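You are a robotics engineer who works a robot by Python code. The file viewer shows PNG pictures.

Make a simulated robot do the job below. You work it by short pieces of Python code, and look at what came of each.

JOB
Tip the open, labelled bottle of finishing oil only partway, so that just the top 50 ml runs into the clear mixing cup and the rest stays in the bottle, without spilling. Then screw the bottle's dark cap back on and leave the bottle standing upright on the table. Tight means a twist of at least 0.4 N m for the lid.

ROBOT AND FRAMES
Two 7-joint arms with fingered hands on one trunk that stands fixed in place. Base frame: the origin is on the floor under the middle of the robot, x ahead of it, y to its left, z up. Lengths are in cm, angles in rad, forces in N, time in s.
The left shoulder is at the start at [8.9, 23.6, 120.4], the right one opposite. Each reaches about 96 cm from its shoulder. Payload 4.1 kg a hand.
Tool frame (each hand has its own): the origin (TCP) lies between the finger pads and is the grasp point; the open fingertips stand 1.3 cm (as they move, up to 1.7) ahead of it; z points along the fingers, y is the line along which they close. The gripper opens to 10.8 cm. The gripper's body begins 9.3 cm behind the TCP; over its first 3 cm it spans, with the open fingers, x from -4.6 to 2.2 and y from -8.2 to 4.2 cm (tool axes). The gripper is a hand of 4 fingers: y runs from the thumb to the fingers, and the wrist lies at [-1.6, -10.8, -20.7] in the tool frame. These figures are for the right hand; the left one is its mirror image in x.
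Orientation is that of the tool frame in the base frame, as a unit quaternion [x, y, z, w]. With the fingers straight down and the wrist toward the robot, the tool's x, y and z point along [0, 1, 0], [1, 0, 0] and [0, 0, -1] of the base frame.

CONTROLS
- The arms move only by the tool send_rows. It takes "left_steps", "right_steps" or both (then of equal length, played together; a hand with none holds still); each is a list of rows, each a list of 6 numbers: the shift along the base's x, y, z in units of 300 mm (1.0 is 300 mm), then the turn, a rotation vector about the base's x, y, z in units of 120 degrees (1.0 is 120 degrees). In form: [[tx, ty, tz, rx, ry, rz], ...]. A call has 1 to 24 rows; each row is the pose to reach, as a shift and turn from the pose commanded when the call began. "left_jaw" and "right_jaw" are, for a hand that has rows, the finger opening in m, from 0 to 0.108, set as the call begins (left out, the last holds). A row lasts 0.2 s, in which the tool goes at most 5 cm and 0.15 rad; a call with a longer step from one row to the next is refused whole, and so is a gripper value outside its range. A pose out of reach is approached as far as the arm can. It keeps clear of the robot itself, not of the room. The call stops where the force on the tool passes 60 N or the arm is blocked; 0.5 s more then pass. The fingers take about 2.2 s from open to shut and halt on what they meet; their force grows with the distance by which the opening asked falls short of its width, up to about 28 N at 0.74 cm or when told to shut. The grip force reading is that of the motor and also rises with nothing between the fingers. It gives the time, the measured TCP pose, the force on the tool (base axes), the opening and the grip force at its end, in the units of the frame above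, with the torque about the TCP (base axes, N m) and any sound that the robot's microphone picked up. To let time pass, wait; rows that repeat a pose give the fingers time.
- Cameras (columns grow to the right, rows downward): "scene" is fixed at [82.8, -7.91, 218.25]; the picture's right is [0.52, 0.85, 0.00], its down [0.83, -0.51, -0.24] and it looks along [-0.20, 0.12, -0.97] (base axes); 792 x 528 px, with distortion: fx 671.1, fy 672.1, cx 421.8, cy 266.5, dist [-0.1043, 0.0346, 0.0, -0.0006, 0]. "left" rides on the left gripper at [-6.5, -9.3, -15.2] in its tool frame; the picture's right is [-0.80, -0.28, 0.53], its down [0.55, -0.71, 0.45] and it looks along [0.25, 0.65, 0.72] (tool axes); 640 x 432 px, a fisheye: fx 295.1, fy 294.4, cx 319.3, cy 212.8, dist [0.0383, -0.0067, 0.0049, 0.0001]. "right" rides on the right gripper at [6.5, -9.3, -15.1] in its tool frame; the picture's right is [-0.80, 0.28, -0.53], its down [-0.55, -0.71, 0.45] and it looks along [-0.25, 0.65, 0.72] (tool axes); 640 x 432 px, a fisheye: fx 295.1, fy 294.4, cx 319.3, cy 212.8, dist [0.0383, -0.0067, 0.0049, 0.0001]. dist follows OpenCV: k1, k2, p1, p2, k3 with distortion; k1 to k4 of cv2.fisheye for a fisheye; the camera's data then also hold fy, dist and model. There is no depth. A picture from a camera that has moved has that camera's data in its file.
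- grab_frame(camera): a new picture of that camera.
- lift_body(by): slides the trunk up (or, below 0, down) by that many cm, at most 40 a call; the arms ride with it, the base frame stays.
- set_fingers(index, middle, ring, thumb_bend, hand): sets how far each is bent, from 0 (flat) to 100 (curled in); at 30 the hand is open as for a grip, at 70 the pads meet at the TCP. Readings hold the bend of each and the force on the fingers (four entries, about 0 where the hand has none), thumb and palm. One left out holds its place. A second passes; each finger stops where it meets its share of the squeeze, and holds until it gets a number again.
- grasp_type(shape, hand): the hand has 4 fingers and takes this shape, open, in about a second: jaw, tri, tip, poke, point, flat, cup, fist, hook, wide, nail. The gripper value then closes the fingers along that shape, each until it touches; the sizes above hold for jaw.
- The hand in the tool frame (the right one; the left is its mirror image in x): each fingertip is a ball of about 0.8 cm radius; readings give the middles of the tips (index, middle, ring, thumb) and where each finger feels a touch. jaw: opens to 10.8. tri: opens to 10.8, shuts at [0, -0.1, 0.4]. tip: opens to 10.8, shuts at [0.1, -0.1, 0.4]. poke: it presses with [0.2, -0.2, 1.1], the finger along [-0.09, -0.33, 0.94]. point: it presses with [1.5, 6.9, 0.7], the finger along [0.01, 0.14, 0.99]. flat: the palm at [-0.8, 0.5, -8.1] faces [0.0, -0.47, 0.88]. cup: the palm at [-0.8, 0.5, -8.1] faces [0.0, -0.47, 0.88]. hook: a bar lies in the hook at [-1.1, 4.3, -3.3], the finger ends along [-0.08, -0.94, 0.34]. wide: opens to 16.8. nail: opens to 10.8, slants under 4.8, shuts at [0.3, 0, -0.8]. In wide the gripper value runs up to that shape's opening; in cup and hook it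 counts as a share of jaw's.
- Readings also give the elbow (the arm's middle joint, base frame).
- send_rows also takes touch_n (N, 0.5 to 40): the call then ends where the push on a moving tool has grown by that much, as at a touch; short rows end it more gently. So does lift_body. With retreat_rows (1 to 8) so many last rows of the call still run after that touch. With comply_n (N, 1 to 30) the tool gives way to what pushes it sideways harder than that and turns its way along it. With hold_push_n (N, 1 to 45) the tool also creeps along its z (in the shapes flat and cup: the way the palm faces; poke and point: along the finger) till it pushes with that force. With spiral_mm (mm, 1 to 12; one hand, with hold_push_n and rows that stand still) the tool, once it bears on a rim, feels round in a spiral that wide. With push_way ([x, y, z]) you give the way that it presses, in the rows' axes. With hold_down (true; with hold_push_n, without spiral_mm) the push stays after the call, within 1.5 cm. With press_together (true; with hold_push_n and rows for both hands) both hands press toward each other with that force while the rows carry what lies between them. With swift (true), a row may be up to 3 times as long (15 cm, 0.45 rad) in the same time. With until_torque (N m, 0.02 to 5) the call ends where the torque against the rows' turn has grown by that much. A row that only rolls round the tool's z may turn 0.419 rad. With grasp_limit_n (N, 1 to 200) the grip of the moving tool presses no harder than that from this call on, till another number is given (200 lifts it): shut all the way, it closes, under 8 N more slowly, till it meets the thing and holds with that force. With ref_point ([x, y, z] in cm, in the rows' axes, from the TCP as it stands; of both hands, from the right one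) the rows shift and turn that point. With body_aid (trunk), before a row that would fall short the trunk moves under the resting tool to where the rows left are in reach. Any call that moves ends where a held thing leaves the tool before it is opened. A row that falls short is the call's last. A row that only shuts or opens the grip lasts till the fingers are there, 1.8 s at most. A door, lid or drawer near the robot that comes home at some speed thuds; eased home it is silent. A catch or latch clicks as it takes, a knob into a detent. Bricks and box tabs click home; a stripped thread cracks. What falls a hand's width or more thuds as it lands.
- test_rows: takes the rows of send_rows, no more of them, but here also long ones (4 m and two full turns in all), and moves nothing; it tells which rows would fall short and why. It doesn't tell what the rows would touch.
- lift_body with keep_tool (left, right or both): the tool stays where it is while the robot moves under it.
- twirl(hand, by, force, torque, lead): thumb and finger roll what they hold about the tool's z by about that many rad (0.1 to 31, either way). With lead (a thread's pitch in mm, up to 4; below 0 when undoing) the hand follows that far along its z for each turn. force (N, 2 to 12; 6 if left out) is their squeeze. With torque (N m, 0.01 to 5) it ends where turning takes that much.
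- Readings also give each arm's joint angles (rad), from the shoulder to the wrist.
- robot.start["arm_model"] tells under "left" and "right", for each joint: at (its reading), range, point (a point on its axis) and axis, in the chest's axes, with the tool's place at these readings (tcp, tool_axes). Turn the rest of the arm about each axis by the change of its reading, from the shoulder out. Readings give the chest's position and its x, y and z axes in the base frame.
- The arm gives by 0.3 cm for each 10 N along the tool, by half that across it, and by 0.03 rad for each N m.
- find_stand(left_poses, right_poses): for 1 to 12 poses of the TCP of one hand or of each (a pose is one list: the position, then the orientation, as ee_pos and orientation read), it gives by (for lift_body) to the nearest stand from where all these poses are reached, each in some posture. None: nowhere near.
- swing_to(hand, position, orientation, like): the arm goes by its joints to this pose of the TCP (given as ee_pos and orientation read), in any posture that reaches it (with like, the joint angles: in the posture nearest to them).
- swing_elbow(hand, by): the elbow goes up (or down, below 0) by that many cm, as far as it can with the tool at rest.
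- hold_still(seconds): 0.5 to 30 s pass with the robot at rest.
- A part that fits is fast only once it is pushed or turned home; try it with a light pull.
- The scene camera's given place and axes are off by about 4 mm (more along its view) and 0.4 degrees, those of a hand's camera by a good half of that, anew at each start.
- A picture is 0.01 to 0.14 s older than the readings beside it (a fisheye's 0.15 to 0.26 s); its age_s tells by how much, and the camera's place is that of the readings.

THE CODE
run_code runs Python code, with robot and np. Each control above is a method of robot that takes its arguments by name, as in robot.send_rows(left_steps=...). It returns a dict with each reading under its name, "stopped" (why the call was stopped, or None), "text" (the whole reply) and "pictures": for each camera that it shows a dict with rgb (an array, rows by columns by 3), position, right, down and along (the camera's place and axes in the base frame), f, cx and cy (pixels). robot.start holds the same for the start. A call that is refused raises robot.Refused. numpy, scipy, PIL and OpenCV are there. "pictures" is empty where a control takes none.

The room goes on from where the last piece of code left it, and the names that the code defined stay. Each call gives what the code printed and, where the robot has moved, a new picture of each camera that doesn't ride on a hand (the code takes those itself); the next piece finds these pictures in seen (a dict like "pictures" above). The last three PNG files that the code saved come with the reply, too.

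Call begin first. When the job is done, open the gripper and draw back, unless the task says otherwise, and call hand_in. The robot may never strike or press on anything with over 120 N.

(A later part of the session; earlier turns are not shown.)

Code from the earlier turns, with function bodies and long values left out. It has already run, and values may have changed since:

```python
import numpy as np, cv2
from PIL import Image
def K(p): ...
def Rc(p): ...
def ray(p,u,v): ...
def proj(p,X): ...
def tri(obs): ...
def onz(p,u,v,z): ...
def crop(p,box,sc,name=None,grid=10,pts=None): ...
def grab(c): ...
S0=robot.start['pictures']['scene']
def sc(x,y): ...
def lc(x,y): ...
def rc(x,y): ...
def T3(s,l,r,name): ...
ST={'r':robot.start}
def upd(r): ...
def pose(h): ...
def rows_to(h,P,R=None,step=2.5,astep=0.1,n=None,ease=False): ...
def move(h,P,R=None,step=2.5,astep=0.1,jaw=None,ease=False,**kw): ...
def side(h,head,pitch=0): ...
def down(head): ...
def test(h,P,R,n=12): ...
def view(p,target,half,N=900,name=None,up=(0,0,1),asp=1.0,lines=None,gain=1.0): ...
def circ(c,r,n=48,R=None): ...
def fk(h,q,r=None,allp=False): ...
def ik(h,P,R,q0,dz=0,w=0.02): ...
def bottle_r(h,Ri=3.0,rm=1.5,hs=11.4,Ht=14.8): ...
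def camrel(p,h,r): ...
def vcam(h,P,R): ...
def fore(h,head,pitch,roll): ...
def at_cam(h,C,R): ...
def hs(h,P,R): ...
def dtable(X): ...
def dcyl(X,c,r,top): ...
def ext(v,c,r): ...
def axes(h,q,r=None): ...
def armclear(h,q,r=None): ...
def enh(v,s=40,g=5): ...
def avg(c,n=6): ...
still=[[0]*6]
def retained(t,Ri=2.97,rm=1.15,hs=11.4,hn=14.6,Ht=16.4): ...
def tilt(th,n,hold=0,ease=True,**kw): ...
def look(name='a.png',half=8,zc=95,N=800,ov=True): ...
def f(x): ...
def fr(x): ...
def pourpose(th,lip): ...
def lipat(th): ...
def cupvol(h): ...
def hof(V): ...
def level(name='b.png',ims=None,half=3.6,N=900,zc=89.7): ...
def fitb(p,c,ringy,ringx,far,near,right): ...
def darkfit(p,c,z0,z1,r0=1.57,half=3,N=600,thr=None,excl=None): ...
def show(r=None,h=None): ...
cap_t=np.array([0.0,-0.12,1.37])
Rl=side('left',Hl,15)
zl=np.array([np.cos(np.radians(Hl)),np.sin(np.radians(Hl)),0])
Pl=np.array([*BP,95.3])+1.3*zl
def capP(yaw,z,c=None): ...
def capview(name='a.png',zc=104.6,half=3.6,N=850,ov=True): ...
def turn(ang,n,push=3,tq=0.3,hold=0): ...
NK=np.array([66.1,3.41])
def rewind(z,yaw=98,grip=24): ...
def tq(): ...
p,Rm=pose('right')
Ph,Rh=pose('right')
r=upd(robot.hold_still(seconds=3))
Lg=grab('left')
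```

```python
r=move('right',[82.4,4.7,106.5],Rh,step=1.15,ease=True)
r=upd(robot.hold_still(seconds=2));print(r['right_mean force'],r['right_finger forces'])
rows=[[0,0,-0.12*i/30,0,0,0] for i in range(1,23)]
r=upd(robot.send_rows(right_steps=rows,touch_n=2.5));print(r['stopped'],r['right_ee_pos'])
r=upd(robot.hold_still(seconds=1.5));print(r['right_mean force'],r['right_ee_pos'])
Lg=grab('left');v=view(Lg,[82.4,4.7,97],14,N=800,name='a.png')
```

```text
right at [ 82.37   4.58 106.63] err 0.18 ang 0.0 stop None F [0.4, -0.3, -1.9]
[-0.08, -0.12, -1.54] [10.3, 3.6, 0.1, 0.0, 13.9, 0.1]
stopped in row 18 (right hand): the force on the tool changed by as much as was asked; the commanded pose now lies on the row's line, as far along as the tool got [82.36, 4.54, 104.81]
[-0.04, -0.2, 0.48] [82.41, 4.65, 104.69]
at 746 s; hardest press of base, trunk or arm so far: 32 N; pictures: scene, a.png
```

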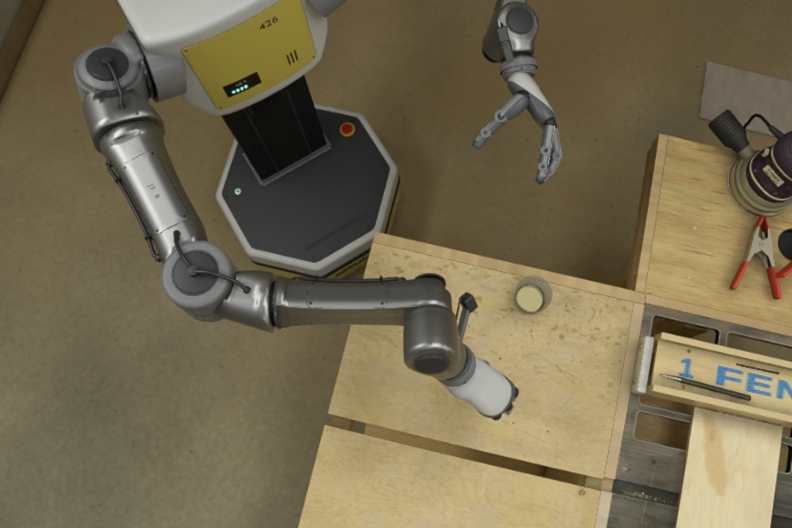

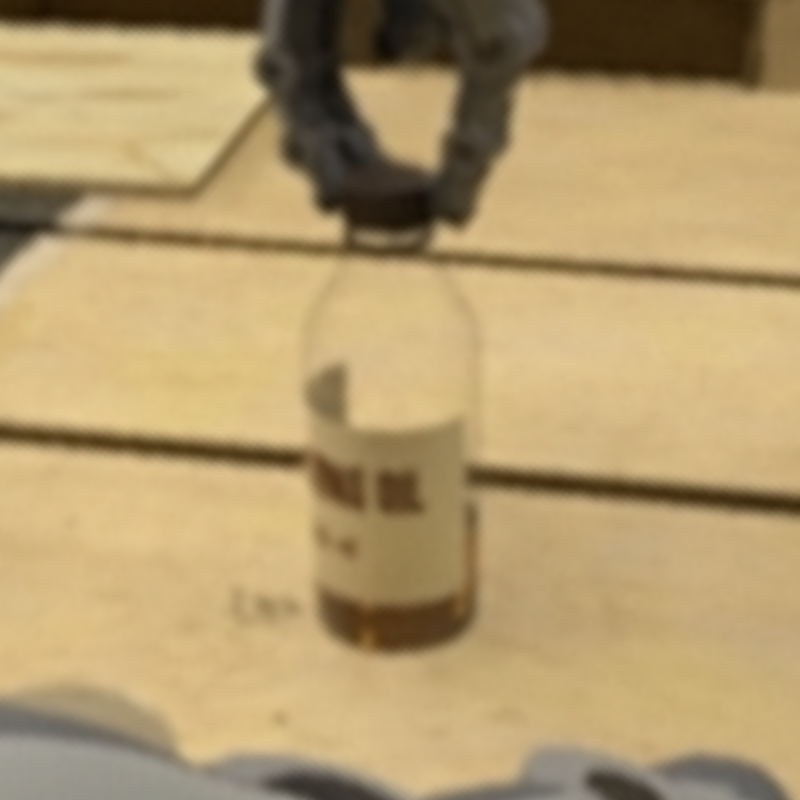

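```python
r=upd(robot.send_rows(right_steps=still*4,right_jaw=0.0,grasp_limit_n=4))
r=upd(robot.send_rows(right_steps=still*6,right_jaw=0.07));print(r['right_opening'],r['right_finger forces'])
r=upd(robot.hold_still(seconds=1))
p,Rm=pose('right')
r=move('right',p+[-1,0,6],Rm,step=1)
r=move('right',[55,-19,119],down(10),step=2.5,jaw=0.108)
r=upd(robot.hold_still(seconds=3))
Sf=avg('scene',3);Rf=avg('right',2);Lf=avg('left',2)
A=crop(S0,(340,240,600,450),3.4,grid=0);Bf=crop(Sf,(340,240,600,450),3.4,grid=0)
Image.fromarray(np.hstack([np.array(A),np.array(Bf)])).save('a.png')
Image.fromarray(np.hstack([view(Lf,[82.4,4.7,96.5],12,N=700)['rgb'],view(Rf,[78,12,94],20,N=700,asp=1.3)['rgb']])).save('b.png')
```

```text
7.01 [0.0, 0.1, 0.0, 0.0, 0.0, 0.0]
right at [ 81.41   4.63 110.6 ] err 0.06 ang 0.002 stop None F [0.1, -0.5, 0.1]
right at [ 55.08 -19.05 119.26] err 0.28 ang 0.004 stop None F [-1.1, -1.0, 1.1]
at 760 s; hardest press of base, trunk or arm so far: 32 N; pictures: scene, a.png, b.png
```

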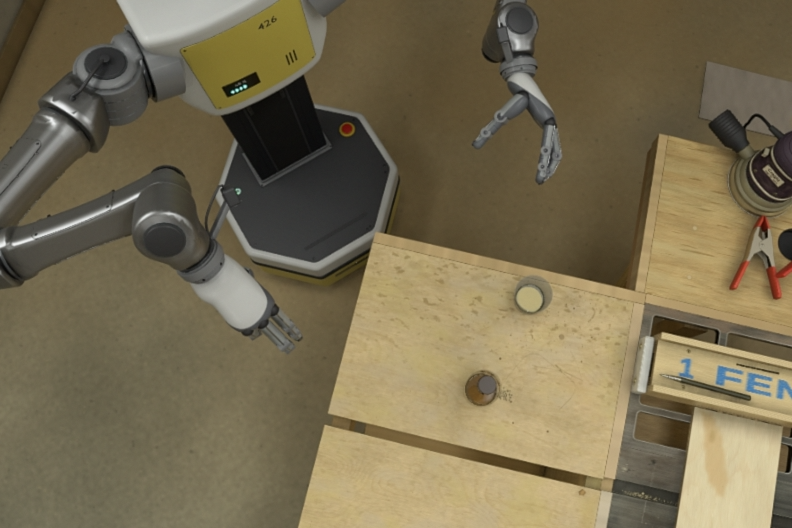

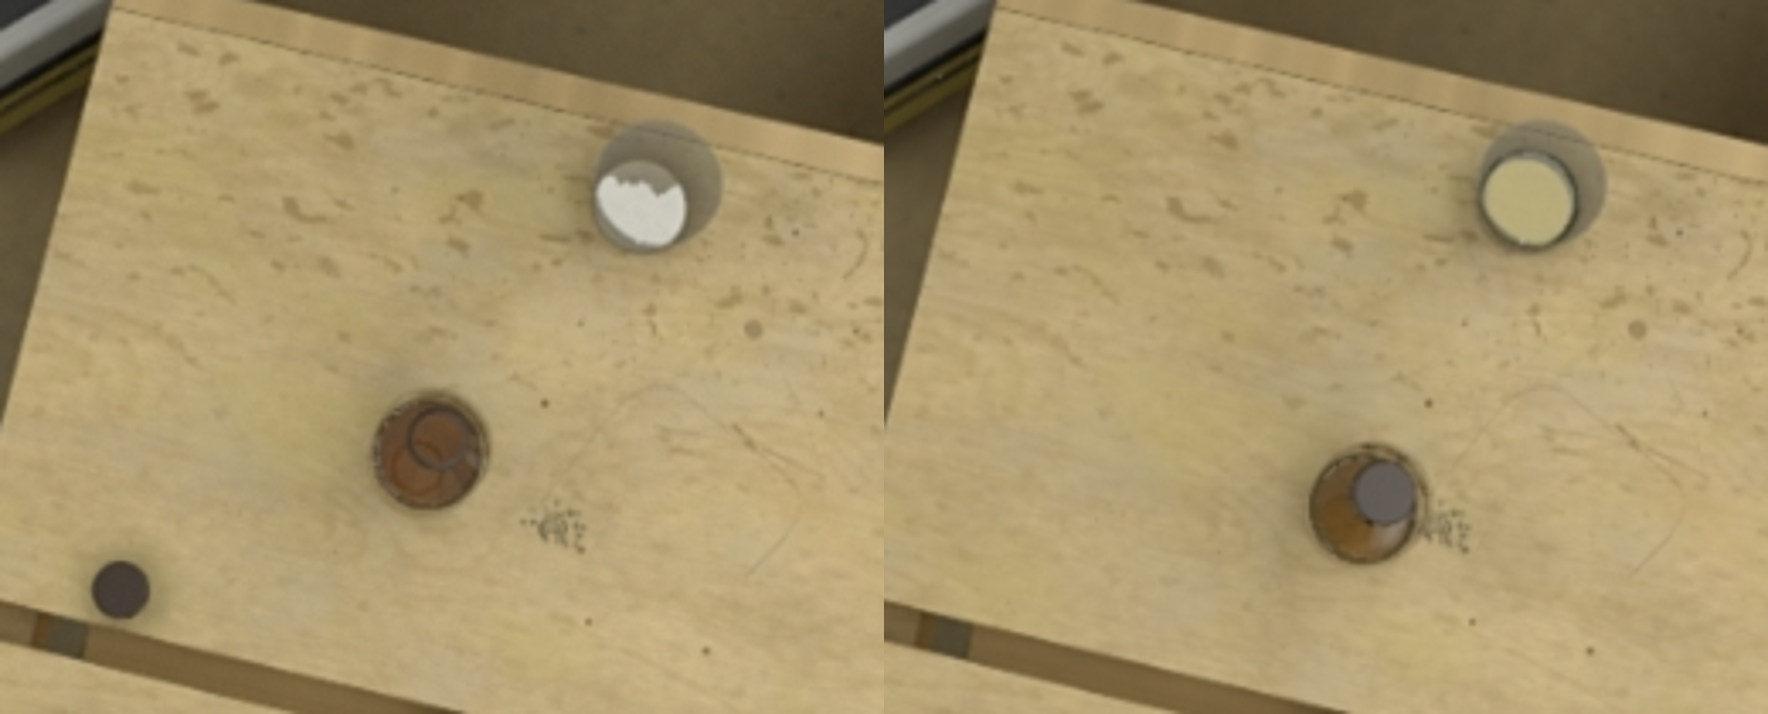

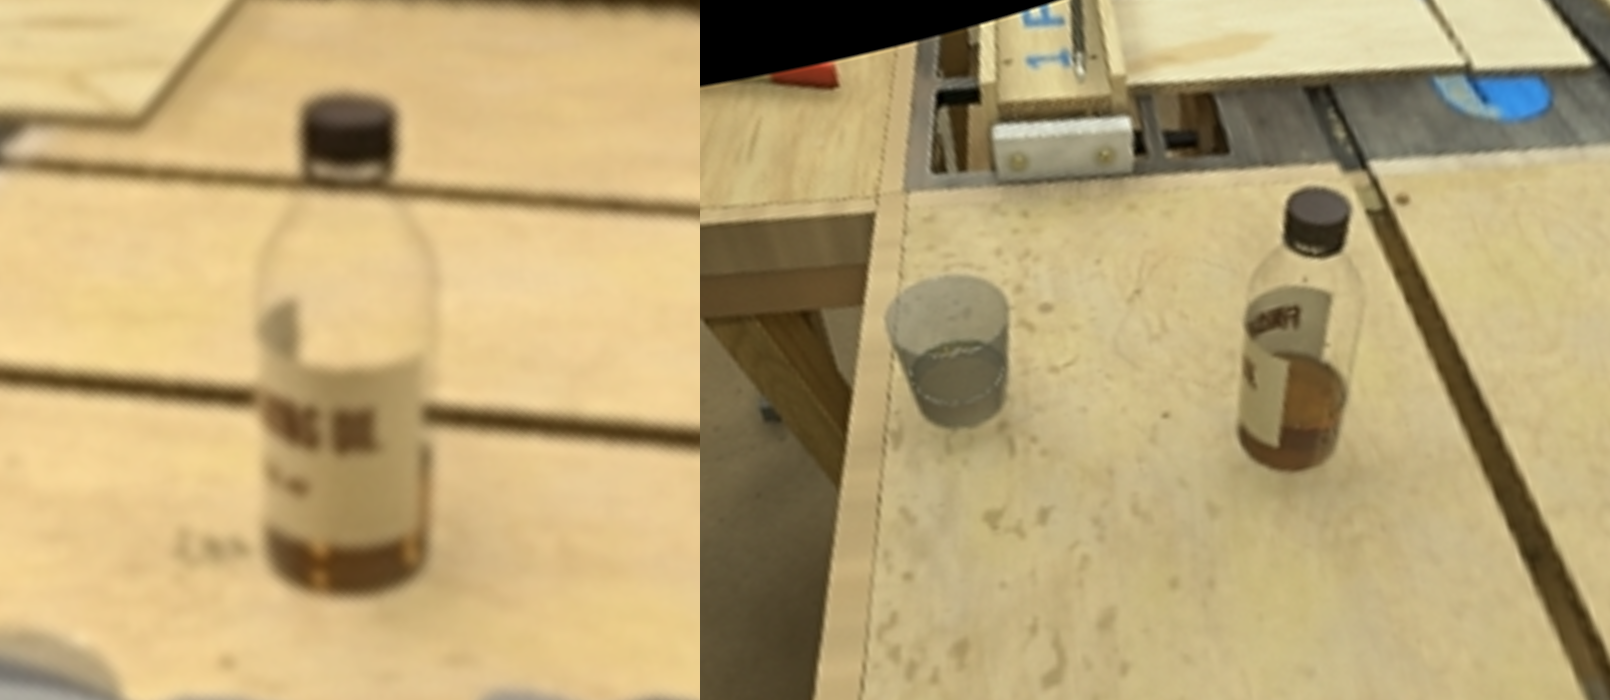

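Request:
hand_in()

```text
Handed in.
```

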